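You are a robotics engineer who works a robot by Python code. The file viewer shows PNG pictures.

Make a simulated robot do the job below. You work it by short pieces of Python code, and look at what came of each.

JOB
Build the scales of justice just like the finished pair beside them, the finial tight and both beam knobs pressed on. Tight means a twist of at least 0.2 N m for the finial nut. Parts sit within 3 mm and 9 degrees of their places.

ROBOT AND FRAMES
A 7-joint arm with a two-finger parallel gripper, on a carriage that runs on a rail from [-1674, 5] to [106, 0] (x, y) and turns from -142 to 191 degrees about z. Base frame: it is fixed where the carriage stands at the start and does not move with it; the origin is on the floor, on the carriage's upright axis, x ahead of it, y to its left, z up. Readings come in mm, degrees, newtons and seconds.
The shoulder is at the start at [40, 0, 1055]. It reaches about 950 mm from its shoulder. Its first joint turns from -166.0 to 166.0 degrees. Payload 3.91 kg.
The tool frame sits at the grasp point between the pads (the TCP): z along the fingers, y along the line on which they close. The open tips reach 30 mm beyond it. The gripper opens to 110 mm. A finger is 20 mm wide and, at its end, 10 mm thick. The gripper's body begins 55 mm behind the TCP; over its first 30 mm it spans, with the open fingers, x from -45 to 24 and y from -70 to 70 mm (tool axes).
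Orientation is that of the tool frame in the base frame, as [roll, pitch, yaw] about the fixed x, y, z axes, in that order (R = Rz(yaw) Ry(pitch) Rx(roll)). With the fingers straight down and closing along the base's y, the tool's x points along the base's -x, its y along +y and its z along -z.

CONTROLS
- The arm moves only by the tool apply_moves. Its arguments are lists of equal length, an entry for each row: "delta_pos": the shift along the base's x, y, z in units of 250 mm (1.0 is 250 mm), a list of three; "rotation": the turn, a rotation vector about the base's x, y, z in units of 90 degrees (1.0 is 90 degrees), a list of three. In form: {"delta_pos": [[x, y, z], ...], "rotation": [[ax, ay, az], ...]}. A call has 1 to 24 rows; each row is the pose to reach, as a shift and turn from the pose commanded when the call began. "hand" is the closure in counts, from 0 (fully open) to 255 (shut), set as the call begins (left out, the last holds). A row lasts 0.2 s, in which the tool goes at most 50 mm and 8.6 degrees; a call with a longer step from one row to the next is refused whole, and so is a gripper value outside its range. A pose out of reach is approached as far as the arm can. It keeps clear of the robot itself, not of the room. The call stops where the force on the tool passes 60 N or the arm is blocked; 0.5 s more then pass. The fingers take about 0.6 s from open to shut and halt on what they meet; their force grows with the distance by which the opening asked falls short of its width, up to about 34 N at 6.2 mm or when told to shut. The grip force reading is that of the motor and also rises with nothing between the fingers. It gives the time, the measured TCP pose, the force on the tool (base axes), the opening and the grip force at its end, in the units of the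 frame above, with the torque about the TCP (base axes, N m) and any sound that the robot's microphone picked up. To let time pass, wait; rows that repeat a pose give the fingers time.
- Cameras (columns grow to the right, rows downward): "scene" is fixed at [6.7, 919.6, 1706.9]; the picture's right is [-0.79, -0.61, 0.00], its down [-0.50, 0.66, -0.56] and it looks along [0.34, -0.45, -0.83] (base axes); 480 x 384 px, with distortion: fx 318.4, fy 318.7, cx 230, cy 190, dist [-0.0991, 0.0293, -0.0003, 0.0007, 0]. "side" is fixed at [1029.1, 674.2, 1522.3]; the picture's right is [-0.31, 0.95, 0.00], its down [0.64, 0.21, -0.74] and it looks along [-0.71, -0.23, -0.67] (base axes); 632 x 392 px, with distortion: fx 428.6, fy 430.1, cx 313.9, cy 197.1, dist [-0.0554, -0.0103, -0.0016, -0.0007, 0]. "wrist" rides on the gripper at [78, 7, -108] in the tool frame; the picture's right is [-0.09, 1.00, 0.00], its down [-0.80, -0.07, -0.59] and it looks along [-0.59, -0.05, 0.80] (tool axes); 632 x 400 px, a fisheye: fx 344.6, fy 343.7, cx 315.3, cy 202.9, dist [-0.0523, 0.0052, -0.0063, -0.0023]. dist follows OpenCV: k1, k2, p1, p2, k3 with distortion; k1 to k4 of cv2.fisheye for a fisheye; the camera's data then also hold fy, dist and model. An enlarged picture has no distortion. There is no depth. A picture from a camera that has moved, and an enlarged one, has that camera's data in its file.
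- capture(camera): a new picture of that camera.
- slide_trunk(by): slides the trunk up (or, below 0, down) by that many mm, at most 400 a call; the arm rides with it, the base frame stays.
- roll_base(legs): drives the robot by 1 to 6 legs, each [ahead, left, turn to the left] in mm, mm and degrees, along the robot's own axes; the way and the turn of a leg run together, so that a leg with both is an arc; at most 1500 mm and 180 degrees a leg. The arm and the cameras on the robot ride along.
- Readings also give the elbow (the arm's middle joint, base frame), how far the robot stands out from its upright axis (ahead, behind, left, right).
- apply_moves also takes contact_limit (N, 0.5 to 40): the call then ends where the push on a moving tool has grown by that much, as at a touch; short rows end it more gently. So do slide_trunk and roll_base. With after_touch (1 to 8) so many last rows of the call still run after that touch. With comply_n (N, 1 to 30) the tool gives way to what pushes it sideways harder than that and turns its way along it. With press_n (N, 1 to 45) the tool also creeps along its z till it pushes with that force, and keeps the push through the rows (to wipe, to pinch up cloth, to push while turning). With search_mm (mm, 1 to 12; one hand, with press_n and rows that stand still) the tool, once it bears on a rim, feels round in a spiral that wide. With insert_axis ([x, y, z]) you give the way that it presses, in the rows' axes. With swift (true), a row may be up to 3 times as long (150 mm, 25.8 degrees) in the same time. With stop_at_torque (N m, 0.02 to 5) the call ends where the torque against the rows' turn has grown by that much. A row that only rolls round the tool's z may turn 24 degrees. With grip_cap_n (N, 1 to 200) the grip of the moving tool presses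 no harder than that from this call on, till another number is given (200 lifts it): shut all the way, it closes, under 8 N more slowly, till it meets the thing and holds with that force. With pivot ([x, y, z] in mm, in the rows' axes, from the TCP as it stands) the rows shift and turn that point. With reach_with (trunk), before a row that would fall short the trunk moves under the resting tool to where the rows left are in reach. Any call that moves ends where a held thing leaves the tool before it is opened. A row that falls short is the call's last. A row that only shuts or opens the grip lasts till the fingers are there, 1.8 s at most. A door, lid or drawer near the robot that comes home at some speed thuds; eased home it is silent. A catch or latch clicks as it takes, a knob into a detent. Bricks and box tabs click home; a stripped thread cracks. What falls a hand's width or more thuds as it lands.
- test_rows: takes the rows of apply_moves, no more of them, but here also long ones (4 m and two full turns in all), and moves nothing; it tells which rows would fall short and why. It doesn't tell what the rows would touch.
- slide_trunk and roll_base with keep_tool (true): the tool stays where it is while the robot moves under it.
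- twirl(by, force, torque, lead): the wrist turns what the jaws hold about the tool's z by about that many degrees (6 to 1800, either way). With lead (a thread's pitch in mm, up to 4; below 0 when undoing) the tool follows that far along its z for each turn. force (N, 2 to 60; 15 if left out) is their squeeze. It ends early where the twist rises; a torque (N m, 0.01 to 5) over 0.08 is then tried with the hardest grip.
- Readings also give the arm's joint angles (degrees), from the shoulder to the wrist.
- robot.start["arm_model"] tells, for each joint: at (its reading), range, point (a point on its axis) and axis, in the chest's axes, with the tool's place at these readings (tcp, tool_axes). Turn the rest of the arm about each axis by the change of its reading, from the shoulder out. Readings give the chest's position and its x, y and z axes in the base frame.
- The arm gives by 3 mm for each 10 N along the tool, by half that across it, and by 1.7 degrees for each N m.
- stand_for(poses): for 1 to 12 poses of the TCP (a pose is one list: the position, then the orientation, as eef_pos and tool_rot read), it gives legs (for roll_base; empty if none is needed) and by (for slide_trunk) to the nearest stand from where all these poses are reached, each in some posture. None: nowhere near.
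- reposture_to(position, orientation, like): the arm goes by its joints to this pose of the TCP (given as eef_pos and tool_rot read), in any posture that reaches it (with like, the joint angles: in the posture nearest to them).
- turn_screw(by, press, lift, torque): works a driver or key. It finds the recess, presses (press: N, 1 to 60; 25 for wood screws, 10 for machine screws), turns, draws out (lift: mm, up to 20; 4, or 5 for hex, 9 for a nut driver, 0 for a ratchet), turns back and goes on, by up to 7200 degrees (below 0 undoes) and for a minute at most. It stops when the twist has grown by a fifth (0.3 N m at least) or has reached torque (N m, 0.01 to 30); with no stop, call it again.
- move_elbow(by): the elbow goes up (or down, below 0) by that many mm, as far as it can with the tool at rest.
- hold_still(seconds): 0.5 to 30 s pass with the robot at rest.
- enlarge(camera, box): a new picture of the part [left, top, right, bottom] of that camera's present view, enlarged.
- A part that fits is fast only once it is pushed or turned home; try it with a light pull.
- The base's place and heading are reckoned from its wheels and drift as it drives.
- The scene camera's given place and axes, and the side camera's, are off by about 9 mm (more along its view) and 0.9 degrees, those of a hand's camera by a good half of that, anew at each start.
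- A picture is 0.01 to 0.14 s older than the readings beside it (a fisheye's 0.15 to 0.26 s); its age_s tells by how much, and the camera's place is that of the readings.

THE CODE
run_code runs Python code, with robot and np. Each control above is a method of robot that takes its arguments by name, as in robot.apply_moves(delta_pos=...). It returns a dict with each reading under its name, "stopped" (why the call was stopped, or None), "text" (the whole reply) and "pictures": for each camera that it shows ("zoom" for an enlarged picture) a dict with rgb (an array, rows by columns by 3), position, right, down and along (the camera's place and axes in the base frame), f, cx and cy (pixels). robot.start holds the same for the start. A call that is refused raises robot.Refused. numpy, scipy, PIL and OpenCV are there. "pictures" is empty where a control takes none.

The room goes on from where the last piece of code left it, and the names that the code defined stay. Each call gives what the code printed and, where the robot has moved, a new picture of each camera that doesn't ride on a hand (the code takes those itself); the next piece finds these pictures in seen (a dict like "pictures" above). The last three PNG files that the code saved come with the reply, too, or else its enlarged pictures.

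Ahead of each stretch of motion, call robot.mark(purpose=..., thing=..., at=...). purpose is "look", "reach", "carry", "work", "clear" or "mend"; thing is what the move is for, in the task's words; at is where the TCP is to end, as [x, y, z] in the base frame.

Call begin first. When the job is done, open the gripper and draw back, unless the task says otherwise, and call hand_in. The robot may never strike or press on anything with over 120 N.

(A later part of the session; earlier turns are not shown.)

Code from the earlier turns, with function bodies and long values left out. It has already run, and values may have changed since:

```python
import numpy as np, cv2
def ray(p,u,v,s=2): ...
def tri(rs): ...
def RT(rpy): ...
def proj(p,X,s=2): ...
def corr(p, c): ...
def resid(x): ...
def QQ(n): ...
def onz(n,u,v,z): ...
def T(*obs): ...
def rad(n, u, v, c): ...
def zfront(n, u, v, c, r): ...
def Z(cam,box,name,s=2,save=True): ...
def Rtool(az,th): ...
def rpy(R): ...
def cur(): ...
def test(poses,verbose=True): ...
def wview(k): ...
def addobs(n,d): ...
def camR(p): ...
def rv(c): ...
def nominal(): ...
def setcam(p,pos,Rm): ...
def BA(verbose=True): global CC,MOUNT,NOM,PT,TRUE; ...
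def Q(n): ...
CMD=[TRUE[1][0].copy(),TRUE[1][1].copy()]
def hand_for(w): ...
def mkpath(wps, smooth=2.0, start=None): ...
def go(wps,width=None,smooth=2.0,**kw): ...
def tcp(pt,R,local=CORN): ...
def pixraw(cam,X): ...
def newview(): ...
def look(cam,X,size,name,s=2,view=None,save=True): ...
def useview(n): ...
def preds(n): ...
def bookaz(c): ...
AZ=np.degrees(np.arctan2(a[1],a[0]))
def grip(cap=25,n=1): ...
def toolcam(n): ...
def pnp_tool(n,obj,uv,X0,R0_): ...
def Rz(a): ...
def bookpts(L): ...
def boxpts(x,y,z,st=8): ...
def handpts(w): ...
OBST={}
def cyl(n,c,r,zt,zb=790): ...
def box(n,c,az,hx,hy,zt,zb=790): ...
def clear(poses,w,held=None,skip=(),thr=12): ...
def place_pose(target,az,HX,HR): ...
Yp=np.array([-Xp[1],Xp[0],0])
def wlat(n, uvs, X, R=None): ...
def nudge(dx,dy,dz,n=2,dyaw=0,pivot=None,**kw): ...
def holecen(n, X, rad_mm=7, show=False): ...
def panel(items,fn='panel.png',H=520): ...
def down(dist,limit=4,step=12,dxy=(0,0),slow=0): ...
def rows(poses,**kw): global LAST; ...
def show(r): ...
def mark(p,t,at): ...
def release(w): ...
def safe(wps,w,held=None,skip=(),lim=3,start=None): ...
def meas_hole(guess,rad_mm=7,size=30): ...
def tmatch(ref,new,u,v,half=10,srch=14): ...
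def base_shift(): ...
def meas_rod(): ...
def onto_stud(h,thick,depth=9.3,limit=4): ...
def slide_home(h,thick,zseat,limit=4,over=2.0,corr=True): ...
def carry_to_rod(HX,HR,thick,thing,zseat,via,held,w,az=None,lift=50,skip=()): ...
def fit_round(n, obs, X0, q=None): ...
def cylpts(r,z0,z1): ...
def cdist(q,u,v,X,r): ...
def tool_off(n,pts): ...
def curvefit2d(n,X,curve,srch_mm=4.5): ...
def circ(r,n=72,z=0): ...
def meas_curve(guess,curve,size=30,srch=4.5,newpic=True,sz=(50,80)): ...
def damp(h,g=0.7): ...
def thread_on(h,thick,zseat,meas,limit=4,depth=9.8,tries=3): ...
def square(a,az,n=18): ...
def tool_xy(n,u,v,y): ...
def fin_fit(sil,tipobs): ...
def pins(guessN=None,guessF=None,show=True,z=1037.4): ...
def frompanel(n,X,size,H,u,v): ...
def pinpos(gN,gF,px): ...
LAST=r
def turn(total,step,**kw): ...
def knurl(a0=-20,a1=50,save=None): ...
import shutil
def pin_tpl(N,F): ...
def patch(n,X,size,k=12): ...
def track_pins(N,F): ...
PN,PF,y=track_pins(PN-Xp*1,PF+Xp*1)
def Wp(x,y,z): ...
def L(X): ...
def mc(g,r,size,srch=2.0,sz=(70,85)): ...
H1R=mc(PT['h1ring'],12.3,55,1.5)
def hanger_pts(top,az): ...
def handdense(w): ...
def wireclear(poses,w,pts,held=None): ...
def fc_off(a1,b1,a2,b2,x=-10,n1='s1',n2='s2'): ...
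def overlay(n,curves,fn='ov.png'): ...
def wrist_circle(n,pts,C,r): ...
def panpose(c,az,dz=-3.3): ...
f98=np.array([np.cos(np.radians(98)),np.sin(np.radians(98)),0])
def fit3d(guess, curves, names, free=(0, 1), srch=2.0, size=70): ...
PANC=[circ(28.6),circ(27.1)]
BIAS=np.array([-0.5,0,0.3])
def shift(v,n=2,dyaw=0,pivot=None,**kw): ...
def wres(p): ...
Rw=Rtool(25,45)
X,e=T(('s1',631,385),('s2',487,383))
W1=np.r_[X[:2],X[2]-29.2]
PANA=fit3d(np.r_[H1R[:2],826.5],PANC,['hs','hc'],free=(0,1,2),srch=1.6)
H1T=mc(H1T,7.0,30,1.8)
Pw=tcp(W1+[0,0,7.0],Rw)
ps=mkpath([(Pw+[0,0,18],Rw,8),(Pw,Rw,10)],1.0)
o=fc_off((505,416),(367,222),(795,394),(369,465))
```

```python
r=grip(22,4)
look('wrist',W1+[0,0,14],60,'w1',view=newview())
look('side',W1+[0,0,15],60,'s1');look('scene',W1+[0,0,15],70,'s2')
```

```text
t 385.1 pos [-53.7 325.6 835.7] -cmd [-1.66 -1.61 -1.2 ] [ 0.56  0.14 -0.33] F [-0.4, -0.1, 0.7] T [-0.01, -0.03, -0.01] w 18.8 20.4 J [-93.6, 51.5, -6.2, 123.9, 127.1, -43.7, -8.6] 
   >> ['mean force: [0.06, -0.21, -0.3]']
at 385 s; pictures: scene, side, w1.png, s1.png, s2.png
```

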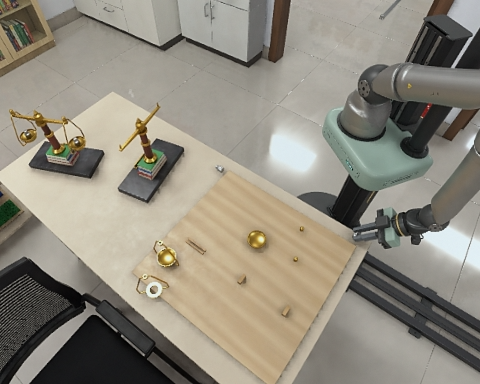

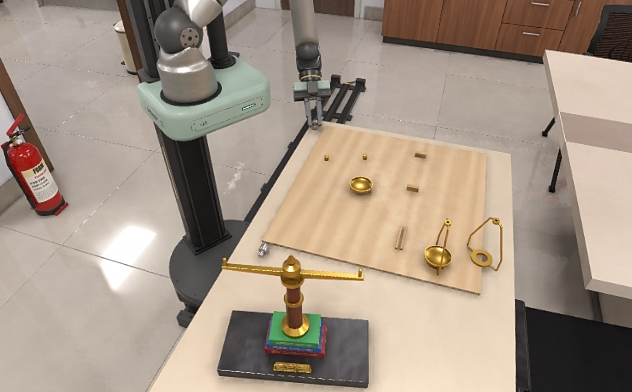

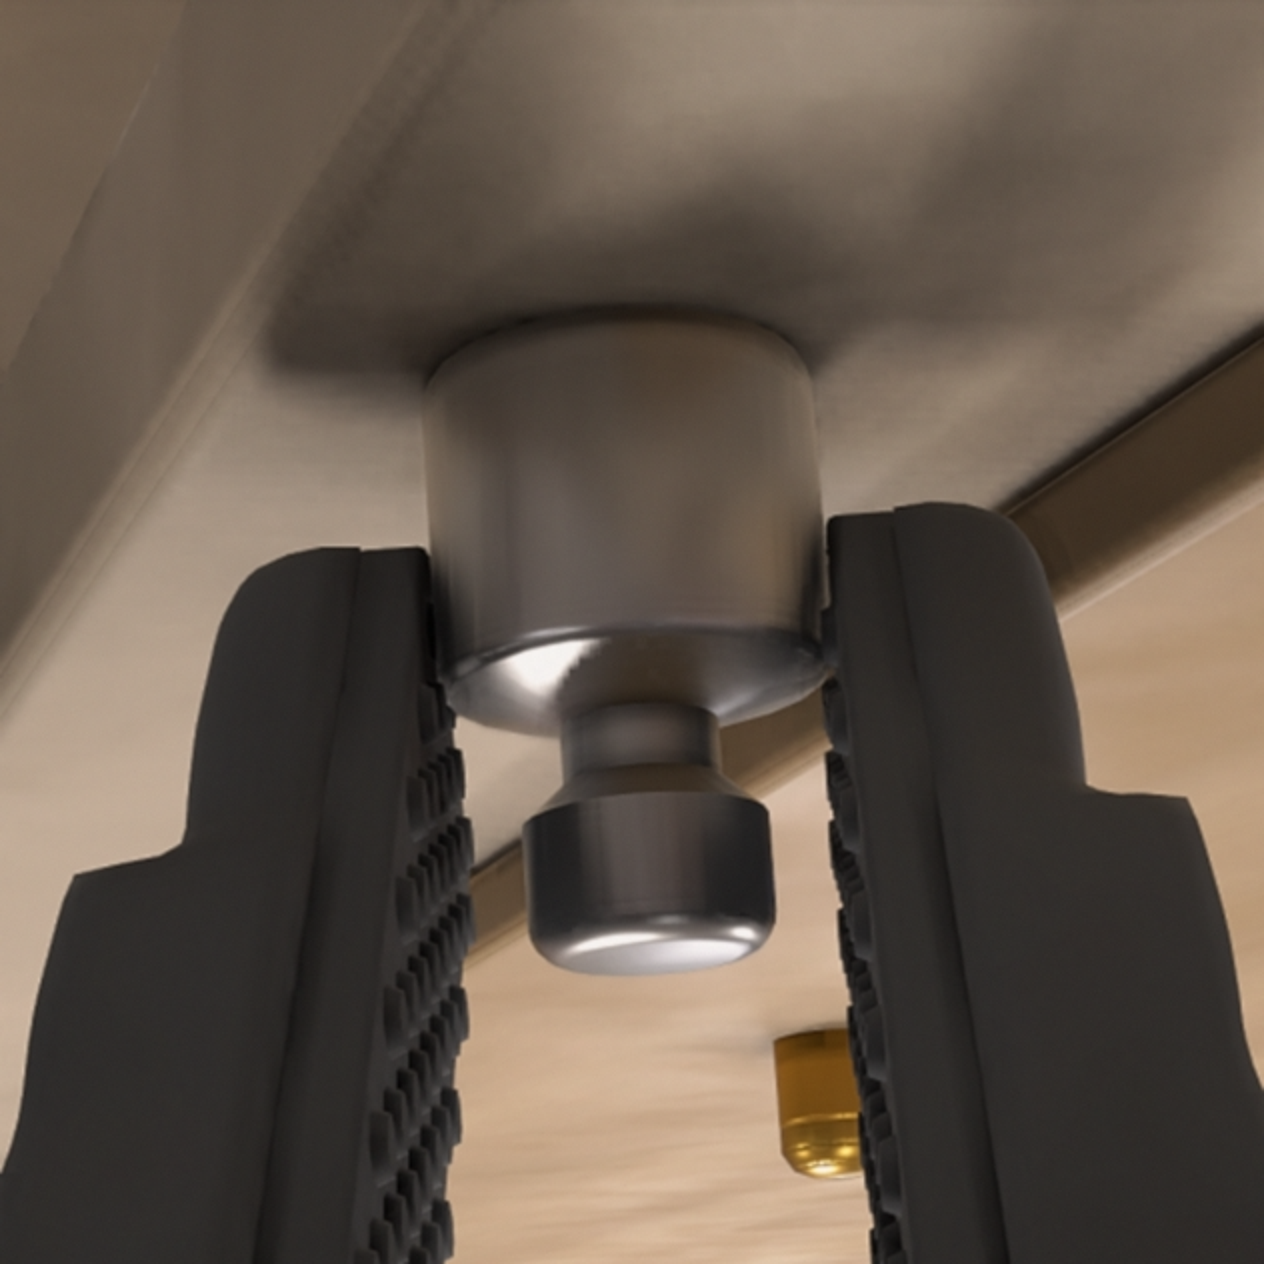

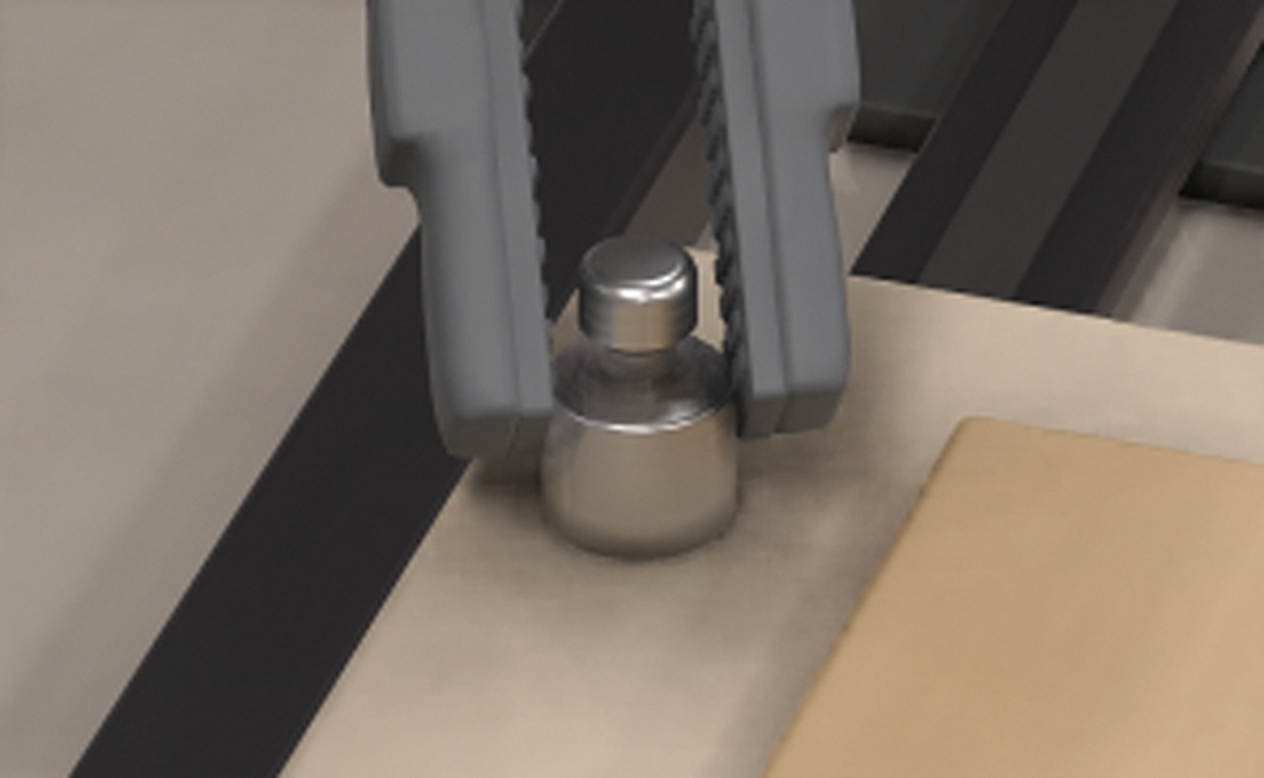

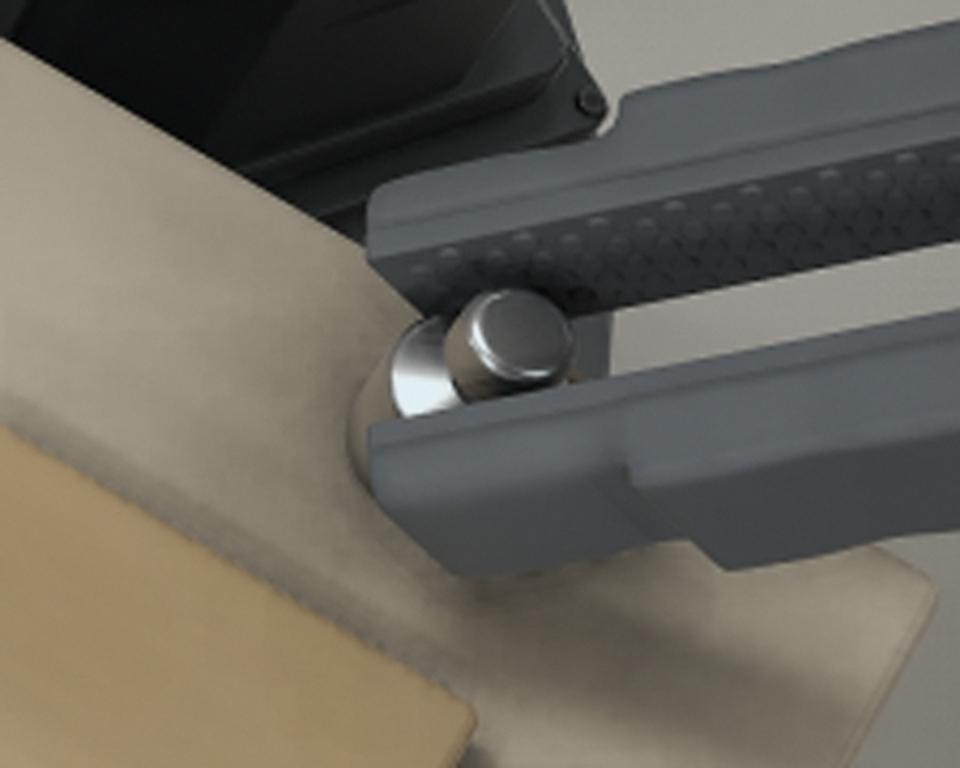

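```python
CMD[0]=CMD[0]+[-0.7,0.0,-0.2]
P,R=CMD[0].copy(),CMD[1].copy();HXw=R.T@(W1-P);HXw[1]=0;print(HXw)
heldw=(np.vstack([cylpts(9.75,0,16),cylpts(6,16,29)]))@R+HXw
Rw2=Rtool(98,45);FLA=np.r_[(PANA[:2]+H1T[:2])/2,817.3];Pw2=FLA-Rw2@HXw
H1W=hanger_pts(H1T,8.0)
wps=[(P+[3,6,45],None,22),(np.array([150,490,915.]),Rtool(50,45),45),(Pw2-f98*95+[-35,0,35],Rtool(92,45),42),(Pw2-f98*45+[0,0,19],Rw2,30),(Pw2-f98*2+[0,0,17],None,20),(Pw2+[0,0,8],None,10)]
ok=safe(wps,19,heldw,skip=('h1','w1','panA')) and wireclear(mkpath(wps),19,H1W,heldw)>4
wireclear(mkpath(wps),19,PANA+circ(27),heldw)
rr=test([(w[0],w[1] if w[1] is not None else None) if w[1] is not None else (w[0],R if i==0 else Rw2) for i,w in enumerate(wps)]+[(Pw2,Rw2)])
if ok and 'every row is in reach' in rr['text']:
    mark('carry','weight',Pw2)
    r=go(wps);del OBST['w1']
    C=CMD[0]+CMD[1]@HXw
    look('wrist',C+[0,0,10],80,'w1',view=newview())
    look('side',C+[0,0,12],70,'s1');look('scene',C+[0,0,12],80,'s2')
```

```text
[14.36  0.   35.26]
clearance {'board': (11.5, 0, [10.0, 20.0, 30.0])} of 21
wire clearance (np.float64(7.5), 19, [-10.0, -24.0, 7.0], [416.0, 748.0, 868.0])
wire clearance (np.float64(6.6), 17, [15.0, 10.0, 35.0], [377.0, 717.0, 827.0])
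every row is in reach
t 389.8 pos [385.4 725.5 859.4] -cmd [ 0.01 -2.73 -0.98] [-0.07  0.56 -0.43] F [-0.1, -0.9, -1.2] T [-0.01, 0.02, 0.02] w 18.5 20.1 J [-1.5, 64.8, 9.8, 76.6, -97.3, -18.2, 64.9]
at 390 s; pictures: scene, side, w1.png, s1.png, s2.png
```

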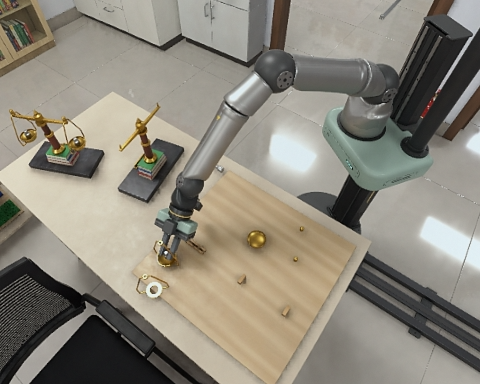

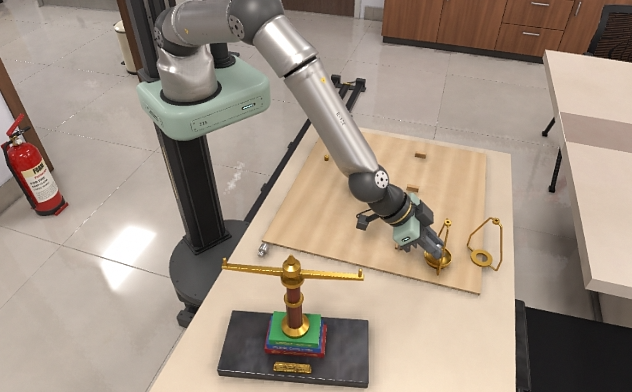

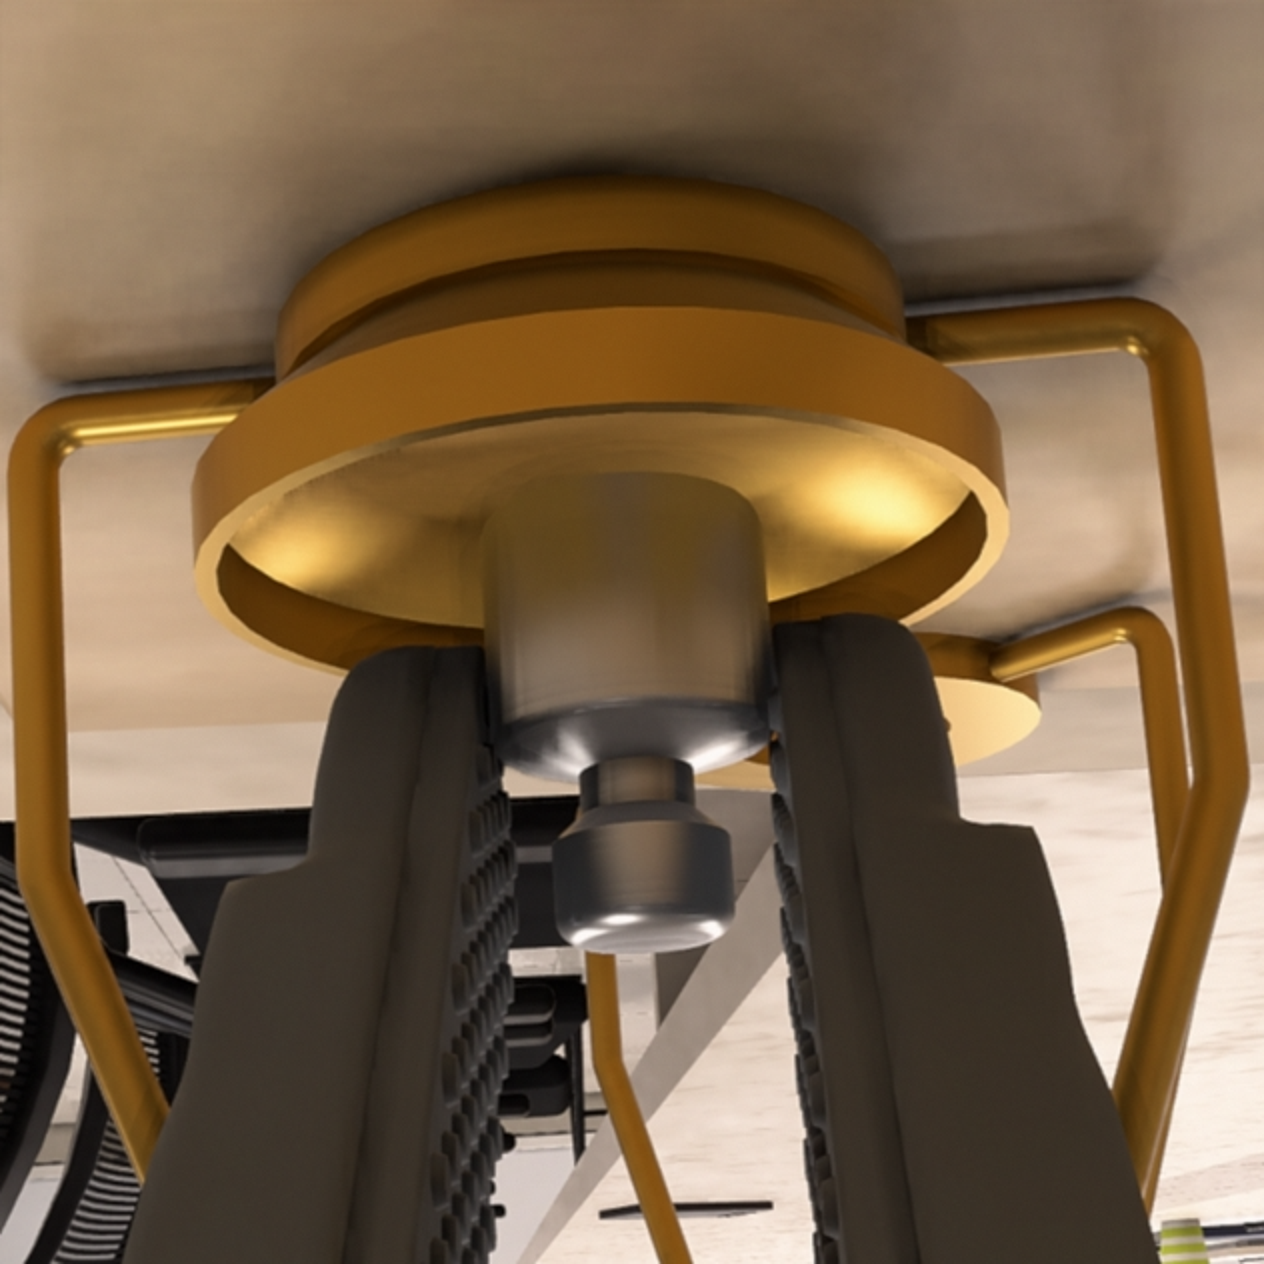

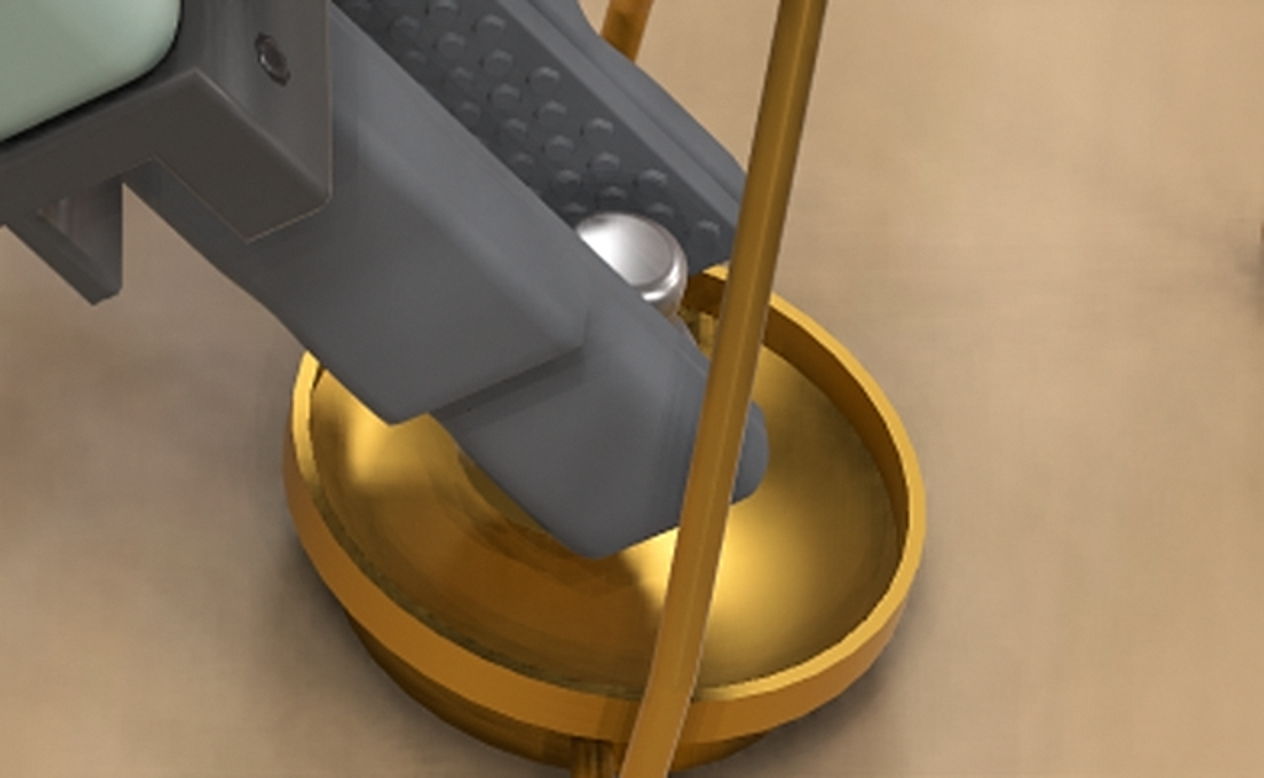

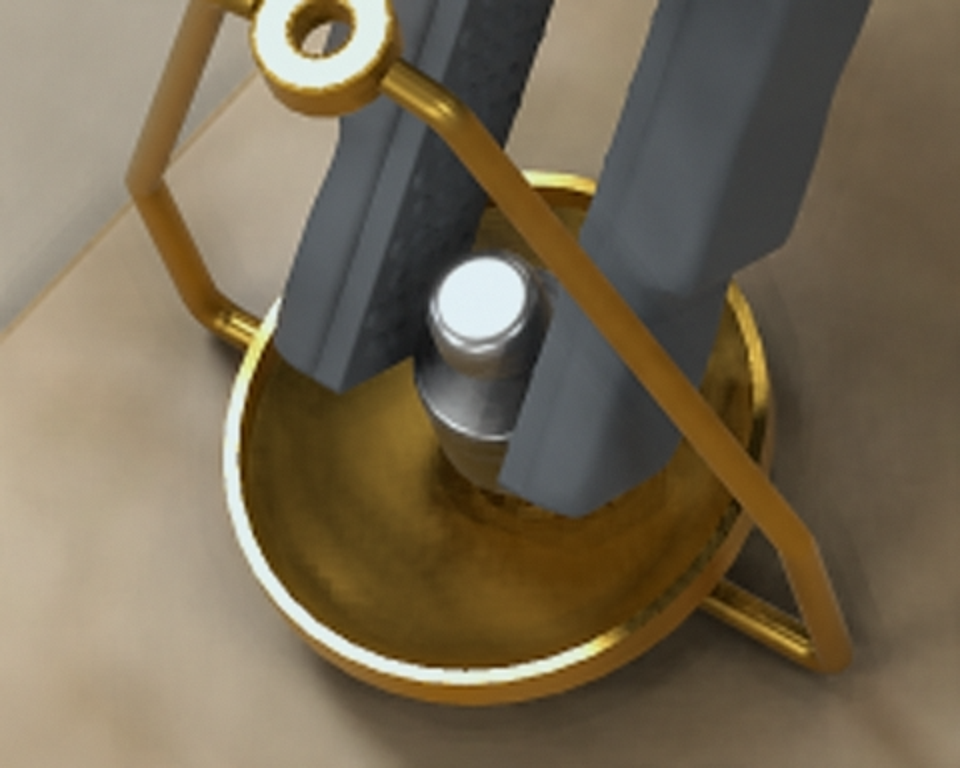

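```python
X,e=T(('s1',625,251),('s2',483,297));print(X,e,'base vs floor centre (fwd,left,up)',Rz(98).T@(X-[0,0,29.2]-FLA))
X2=fit3d(X,[circ(4.6,36)],['s1','s2'],free=(0,1,2),srch=0.8,size=25);print(X2)
```

```text
[382.69 739.08 853.89] [0.1, 0.1] base vs floor centre (fwd,left,up) [-3.66  1.17  7.39]
[382.65 739.36 854.36]
at 390 s; pictures: panel.png
```

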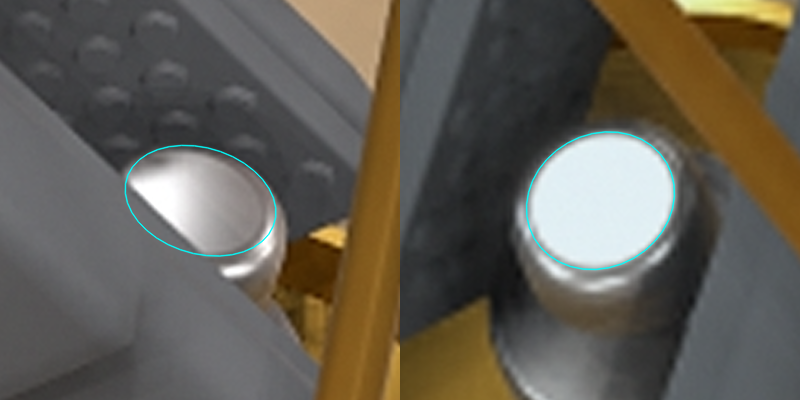

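```python
Xw=(X+X2)/2;d=FLA+[0,0,29.2+2.2]-Xw
CMD[0]=CMD[0]+(Xw-[0,0,29.2]-(CMD[0]+CMD[1]@HXw))
P,R=CMD[0].copy(),CMD[1].copy()
r=rows([(P+[d[0]*a,d[1]*a,d[2]*b],R) for a,b in[(0.5,0.25),(0.9,0.6),(1,1)]])
C=CMD[0]+CMD[1]@HXw
look('side',C+[0,0,20],60,'s1',save=False);look('scene',C+[0,0,20],70,'s2',save=False)
X2=fit3d(C+[0,0,29.2],[circ(4.5,36)],['s1','s2'],free=(0,1,2),srch=1.6,size=25);print(X2,Rz(98).T@(X2-[0,0,29.2]-FLA))
```

```text
t 390.6 pos [386.1 728.6 855.4] -cmd [0.71 0.37 0.82] [-0.07  0.56 -0.43] F [0.2, 0.0, -0.4] T [-0.01, 0.01, 0.01] w 18.5 20.7 J [-2.0, 65.7, 9.3, 75.2, -97.8, -18.4, 65.7] 
[382.97 743.08 849.46] [0.26 0.33 2.96]
at 391 s; pictures: scene, side, panel.png
```

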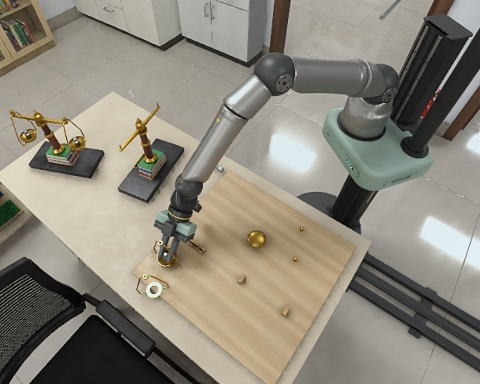

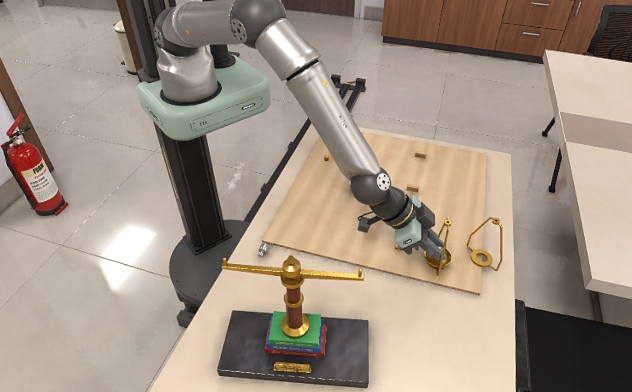

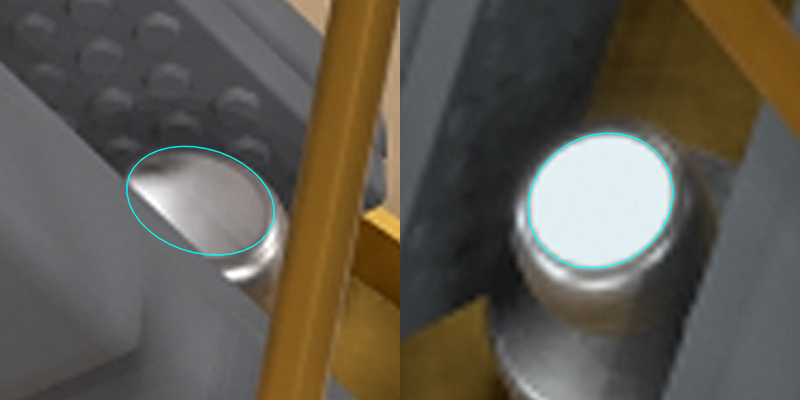

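```python
r=down(3.8,limit=2.5,step=1.3)
C=X2-[0,0,3.3]
look('side',C+[0,0,-9],60,'s1',save=False);look('scene',C+[0,0,-9],70,'s2',save=False)
X2=fit3d(C,[circ(4.5,36)],['s1','s2'],free=(0,1,2),srch=1.6,size=25);print(X2,Rz(98).T@(X2-[0,0,29.2]-FLA))
look('wrist',C+[0,0,-18],80,'w1',view=newview())
```

```text
t 391.5 pos [385.9 729.1 850.7] -cmd [ 0.51  0.87 -0.08] [ 0.03  0.5  -0.5 ] F [-0.3, -0.1, 1.2] T [-0.01, -0.01, 0.0] w 18.5 20.0 J [-1.7, 66.1, 9.6, 75.1, -97.3, -18.2, 64.8] 
went 3.7999999999999545 of 3.8
[383.31 742.6  846.08] [-0.26  0.06 -0.42]
at 392 s; pictures: scene, side, panel.png, w1.png
```

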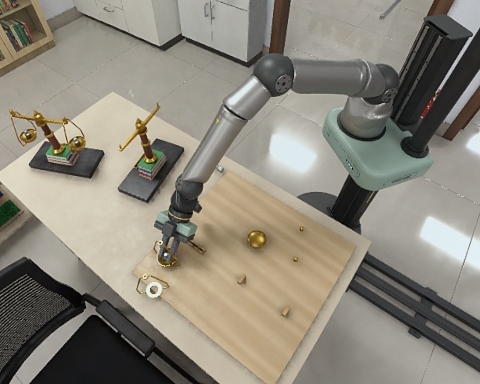

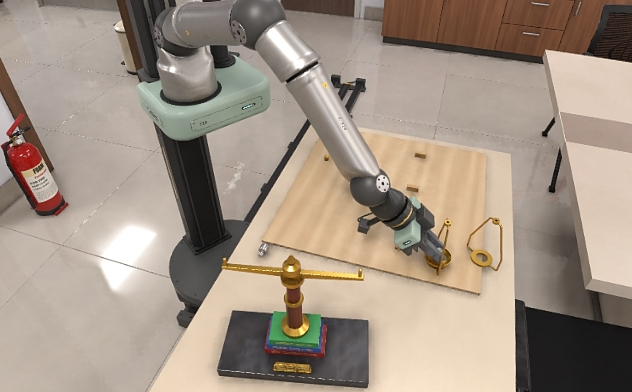

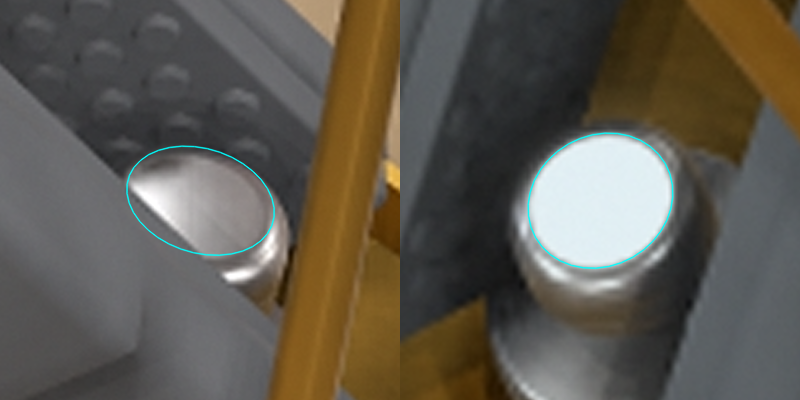

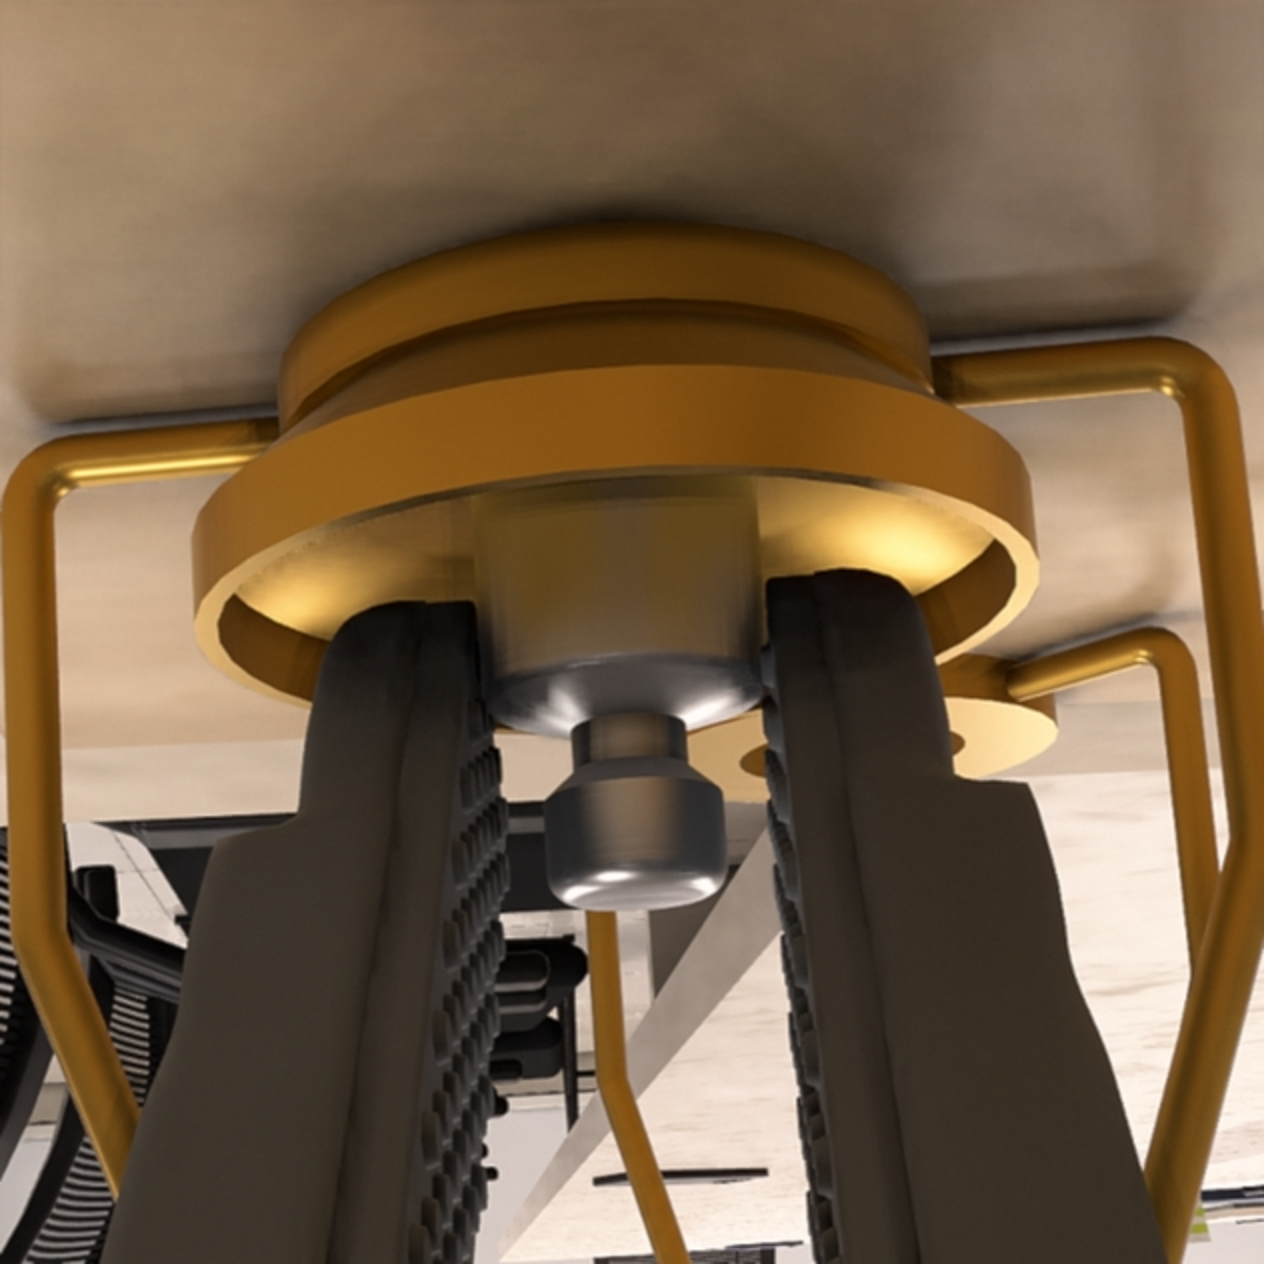

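```python
P0,R0=CMD[0].copy(),CMD[1].copy()
Re=Rtool(8,45);Pe=tcp(H1T+[0,0,-5.5],Re)
BAZ=AZ-0.76;Rf=Rtool(BAZ-90,45);Pf=tcp(np.r_[PF[:2],1023.3],Rf)
wps=[(P0-f98*20+[0,0,18],R0,14),(P0-f98*58+[-5,0,48],R0,30),(Pe+[-5,-62,22],Rtool(50,45),40,8.4),(Pe+[0,-6,26],Re,30,8.4),(Pe+[0,0,15],Re,14)]
ok=safe(wps,26,skip=('h1','panA')) and wireclear(mkpath(wps),26,H1W)>2.5
wireclear(mkpath(wps),26,PANA+circ(27))
rr=test([(w[0],w[1]) for w in wps]+[(Pe,Re),(Pe+[0,0,100],Re),(Pf+Yp*45+[0,0,22],Rf),(Pf+[0,0,22],Rf),(Pf,Rf)])
if ok and 'every row is in reach' in rr['text']:
    mark('clear','weight',wps[1][0])
    release(25)
    mark('reach','hanger',Pe)
    r=go(wps)
    look('wrist',H1T+[0,0,2],60,'w1',view=newview())
    look('side',H1T+[0,0,8],60,'s1');look('scene',H1T+[0,0,8],70,'s2')
```

```text
clearance {} of 18
wire clearance (np.float64(7.9), 0, [-10.0, -28.0, 10.0], [420.0, 748.0, 856.0])
wire clearance (np.float64(1.3), 0, [10.0, 23.0, 26.0], [358.0, 733.0, 827.0])
every row is in reach
t 392.1 pos [385.5 727.5 848.4] -cmd [ 0.11 -0.73 -2.38] [-0.07  0.56 -0.33] F [-0.6, -0.1, -0.7] T [0.02, 0.03, 0.03] w 24.8 0.0 J [-1.6, 66.3, 9.7, 75.1, -97.1, -18.2, 64.6] 
   >> ['mean force: [-0.18, 0.24, 0.67]']
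t 396.1 pos [369.7 741.8 963.9] -cmd [0.58 0.71 0.32] [ 0.41  0.16 -0.38] F [1.0, -0.6, -0.7] T [0.01, 0.03, 0.01] w 24.8 0.1 J [-46.3, 74.9, -51.9, 53.2, 7.0, 50.3, 76.7]
at 396 s; pictures: scene, side, w1.png, s1.png, s2.png
```

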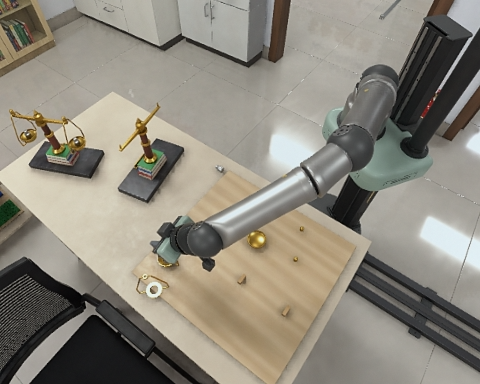

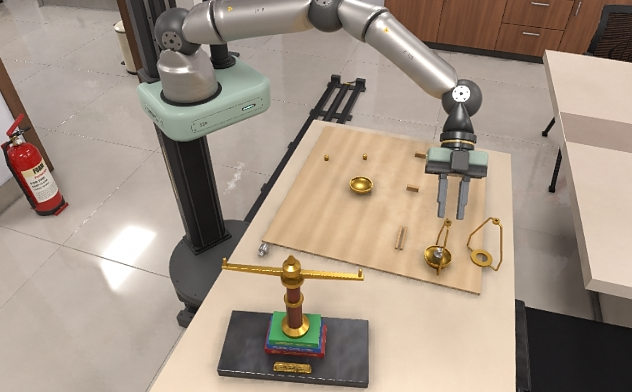

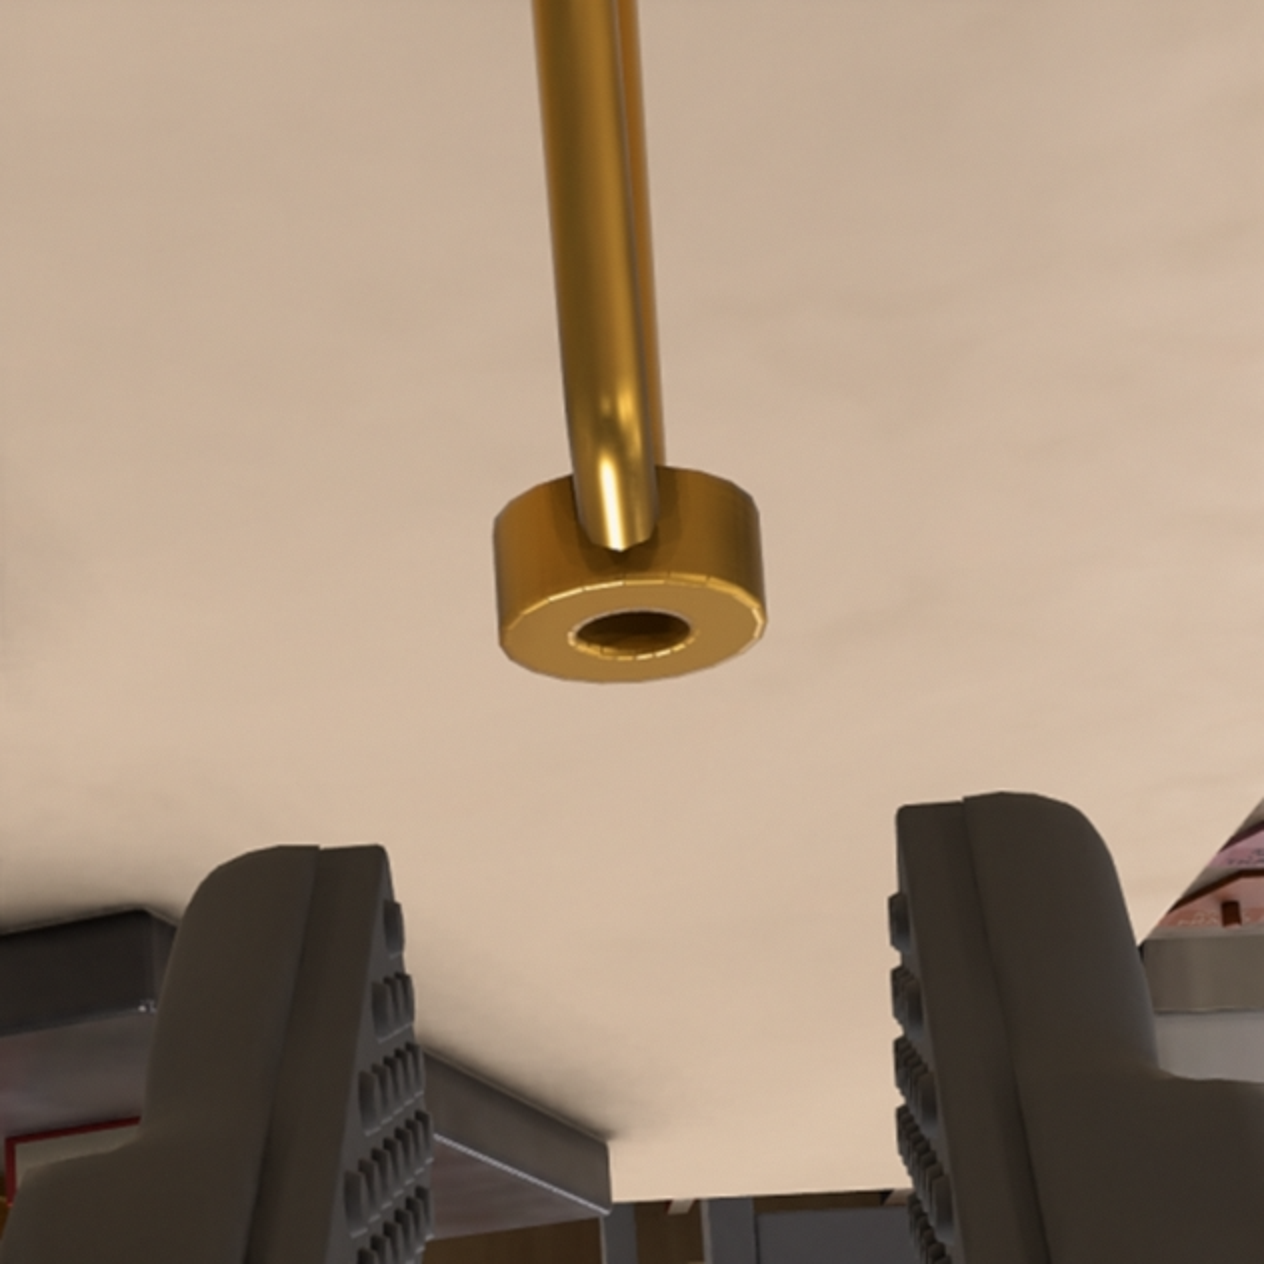

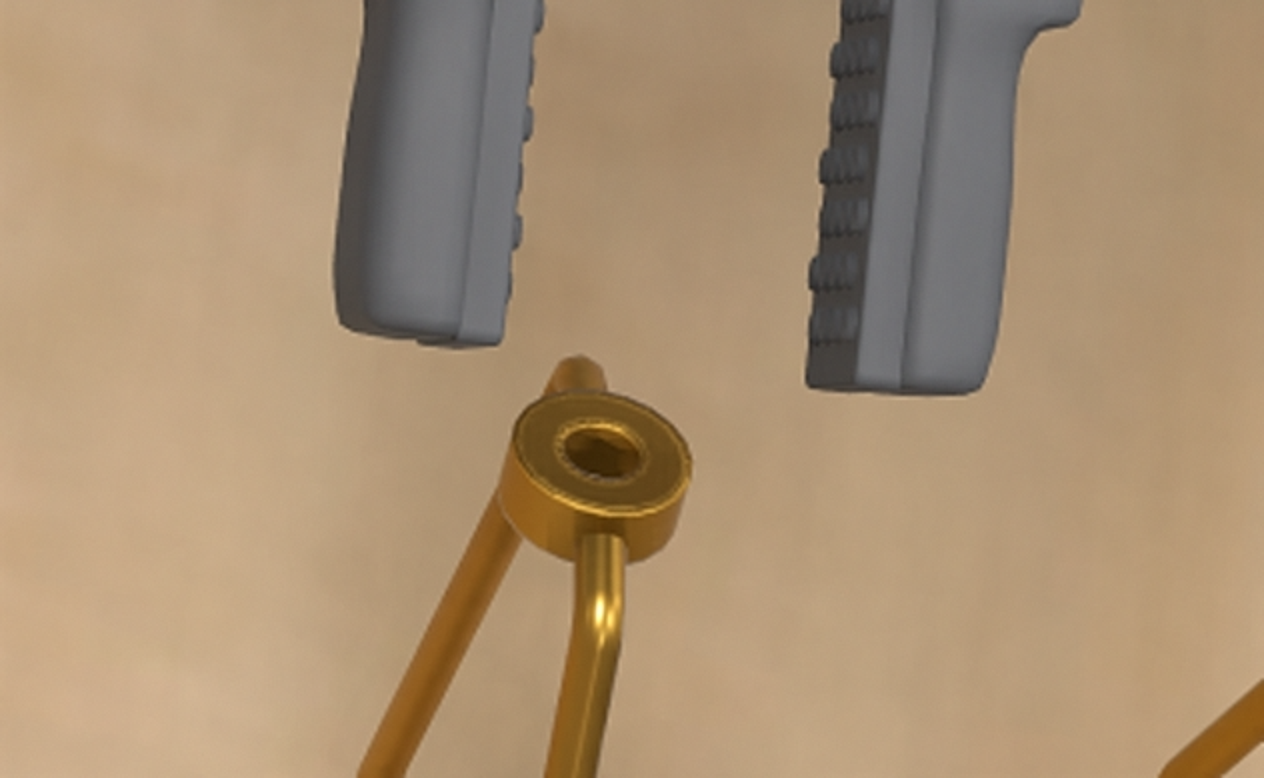

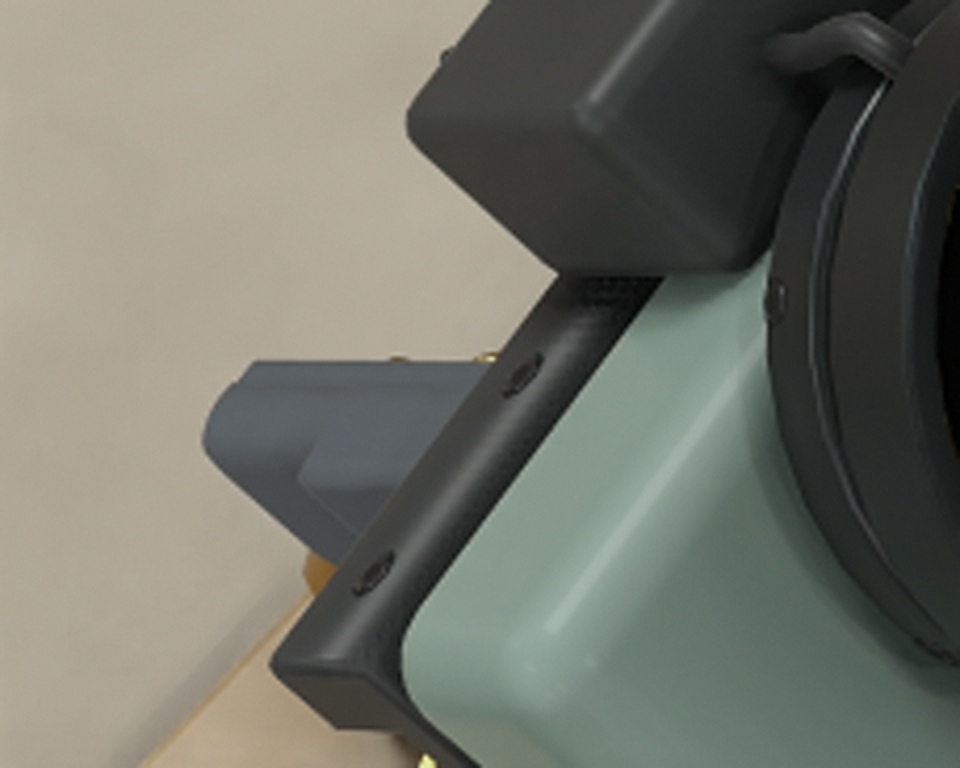

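```python
def f1_off(a,b,sgn,x=-10):
    X,e=T(('s1',*a),('s2',*b));o=X-(CMD[0]+CMD[1]@[x,sgn*(LAST['width']/2+0.8),30]);print(e,'true-CMD',o.round(2),'tool',(CMD[1].T@o).round(2));return o
o=f1_off((857,381),(253,361),1)
print('eyelet',onz('s1',602,452,925.8),H1T)
print('wrist pred',proj(Q('w1'),H1T),'seen (633,631)')
print('-y finger',proj(Q('s1'),CMD[0]+o+CMD[1]@[-10,-13.2,30]),'seen (503,339)')
look('side',PANA+[0,0,8],75,'s3')
print('weight top',onz('s3',*proj(Q('s3'),X2)[0],846.1),proj(Q('s3'),X2))
```

```text
[0.0, 0.0] true-CMD [-0.57  0.32 -0.46] tool [ 0.69  0.4  -0.04]
eyelet [383.35 743.22 925.8 ] [383.13 743.06 925.8 ]
wrist pred [[627.88 638.45]] seen (633,631)
-y finger [[501.44 340.93]] seen (503,339)
weight top [383.33 742.6  846.1 ] [[645.6  302.71]]
at 396 s; pictures: s3.png
```

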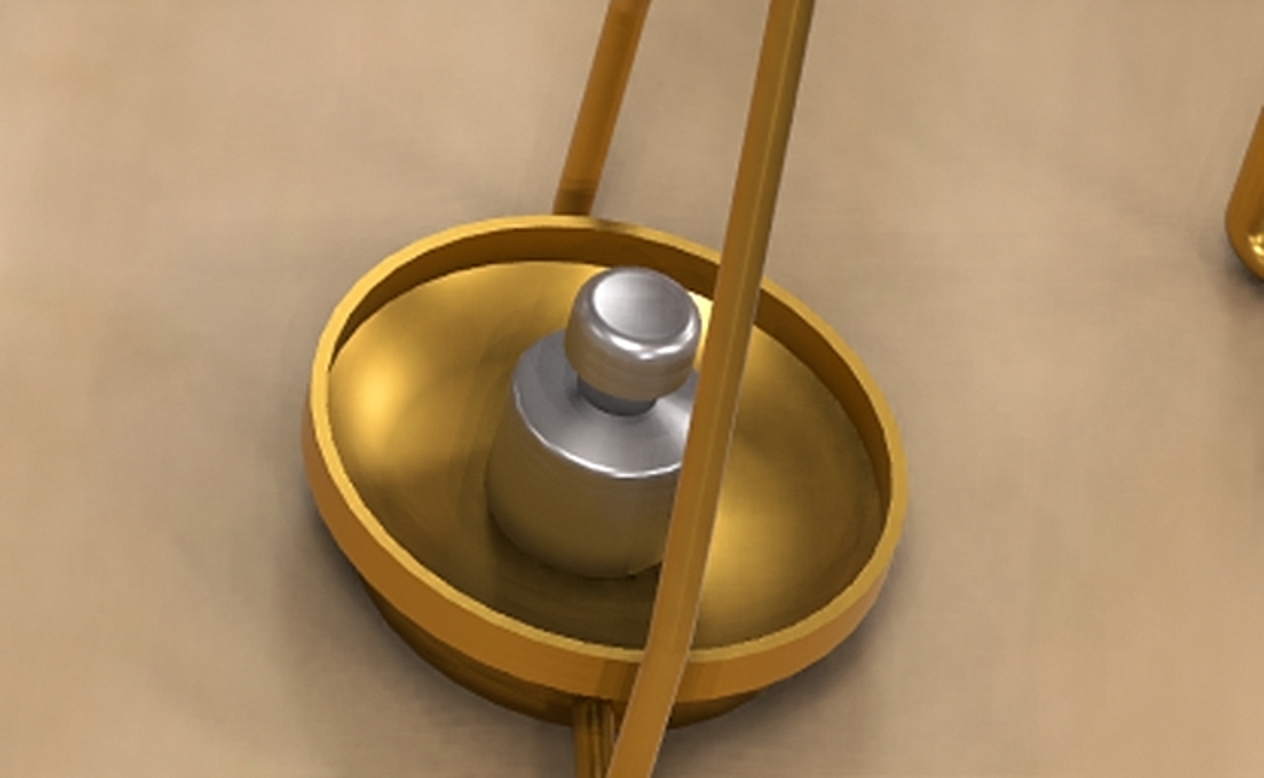

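```python
CMD[0]=CMD[0]+o+CMD[1]@BIAS
H1T=np.array([383.2,743.15,925.8]);Pe=tcp(H1T+[0,0,-5.9],Re)
ps=mkpath([(Pe,Re,6)],1.0)
r=rows(ps+ps[-1:],hand=hand_for(20))
look('wrist',H1T+[0,0,-2],50,'w1',view=newview())
look('side',H1T+[0,0,0],50,'s1');look('scene',H1T+[10,0,5],70,'s2')
```

```text
t 397.2 pos [369.1 742.1 950.1] -cmd [-0.1   0.92  1.92] [ 0.48  0.16 -0.41] F [-0.1, 0.3, 0.9] T [-0.03, -0.03, -0.02] w 19.9 0.1 J [-46.1, 76.3, -51.7, 52.8, 7.1, 49.7, 77.6]
at 397 s; pictures: scene, side, w1.png, s1.png, s2.png
```

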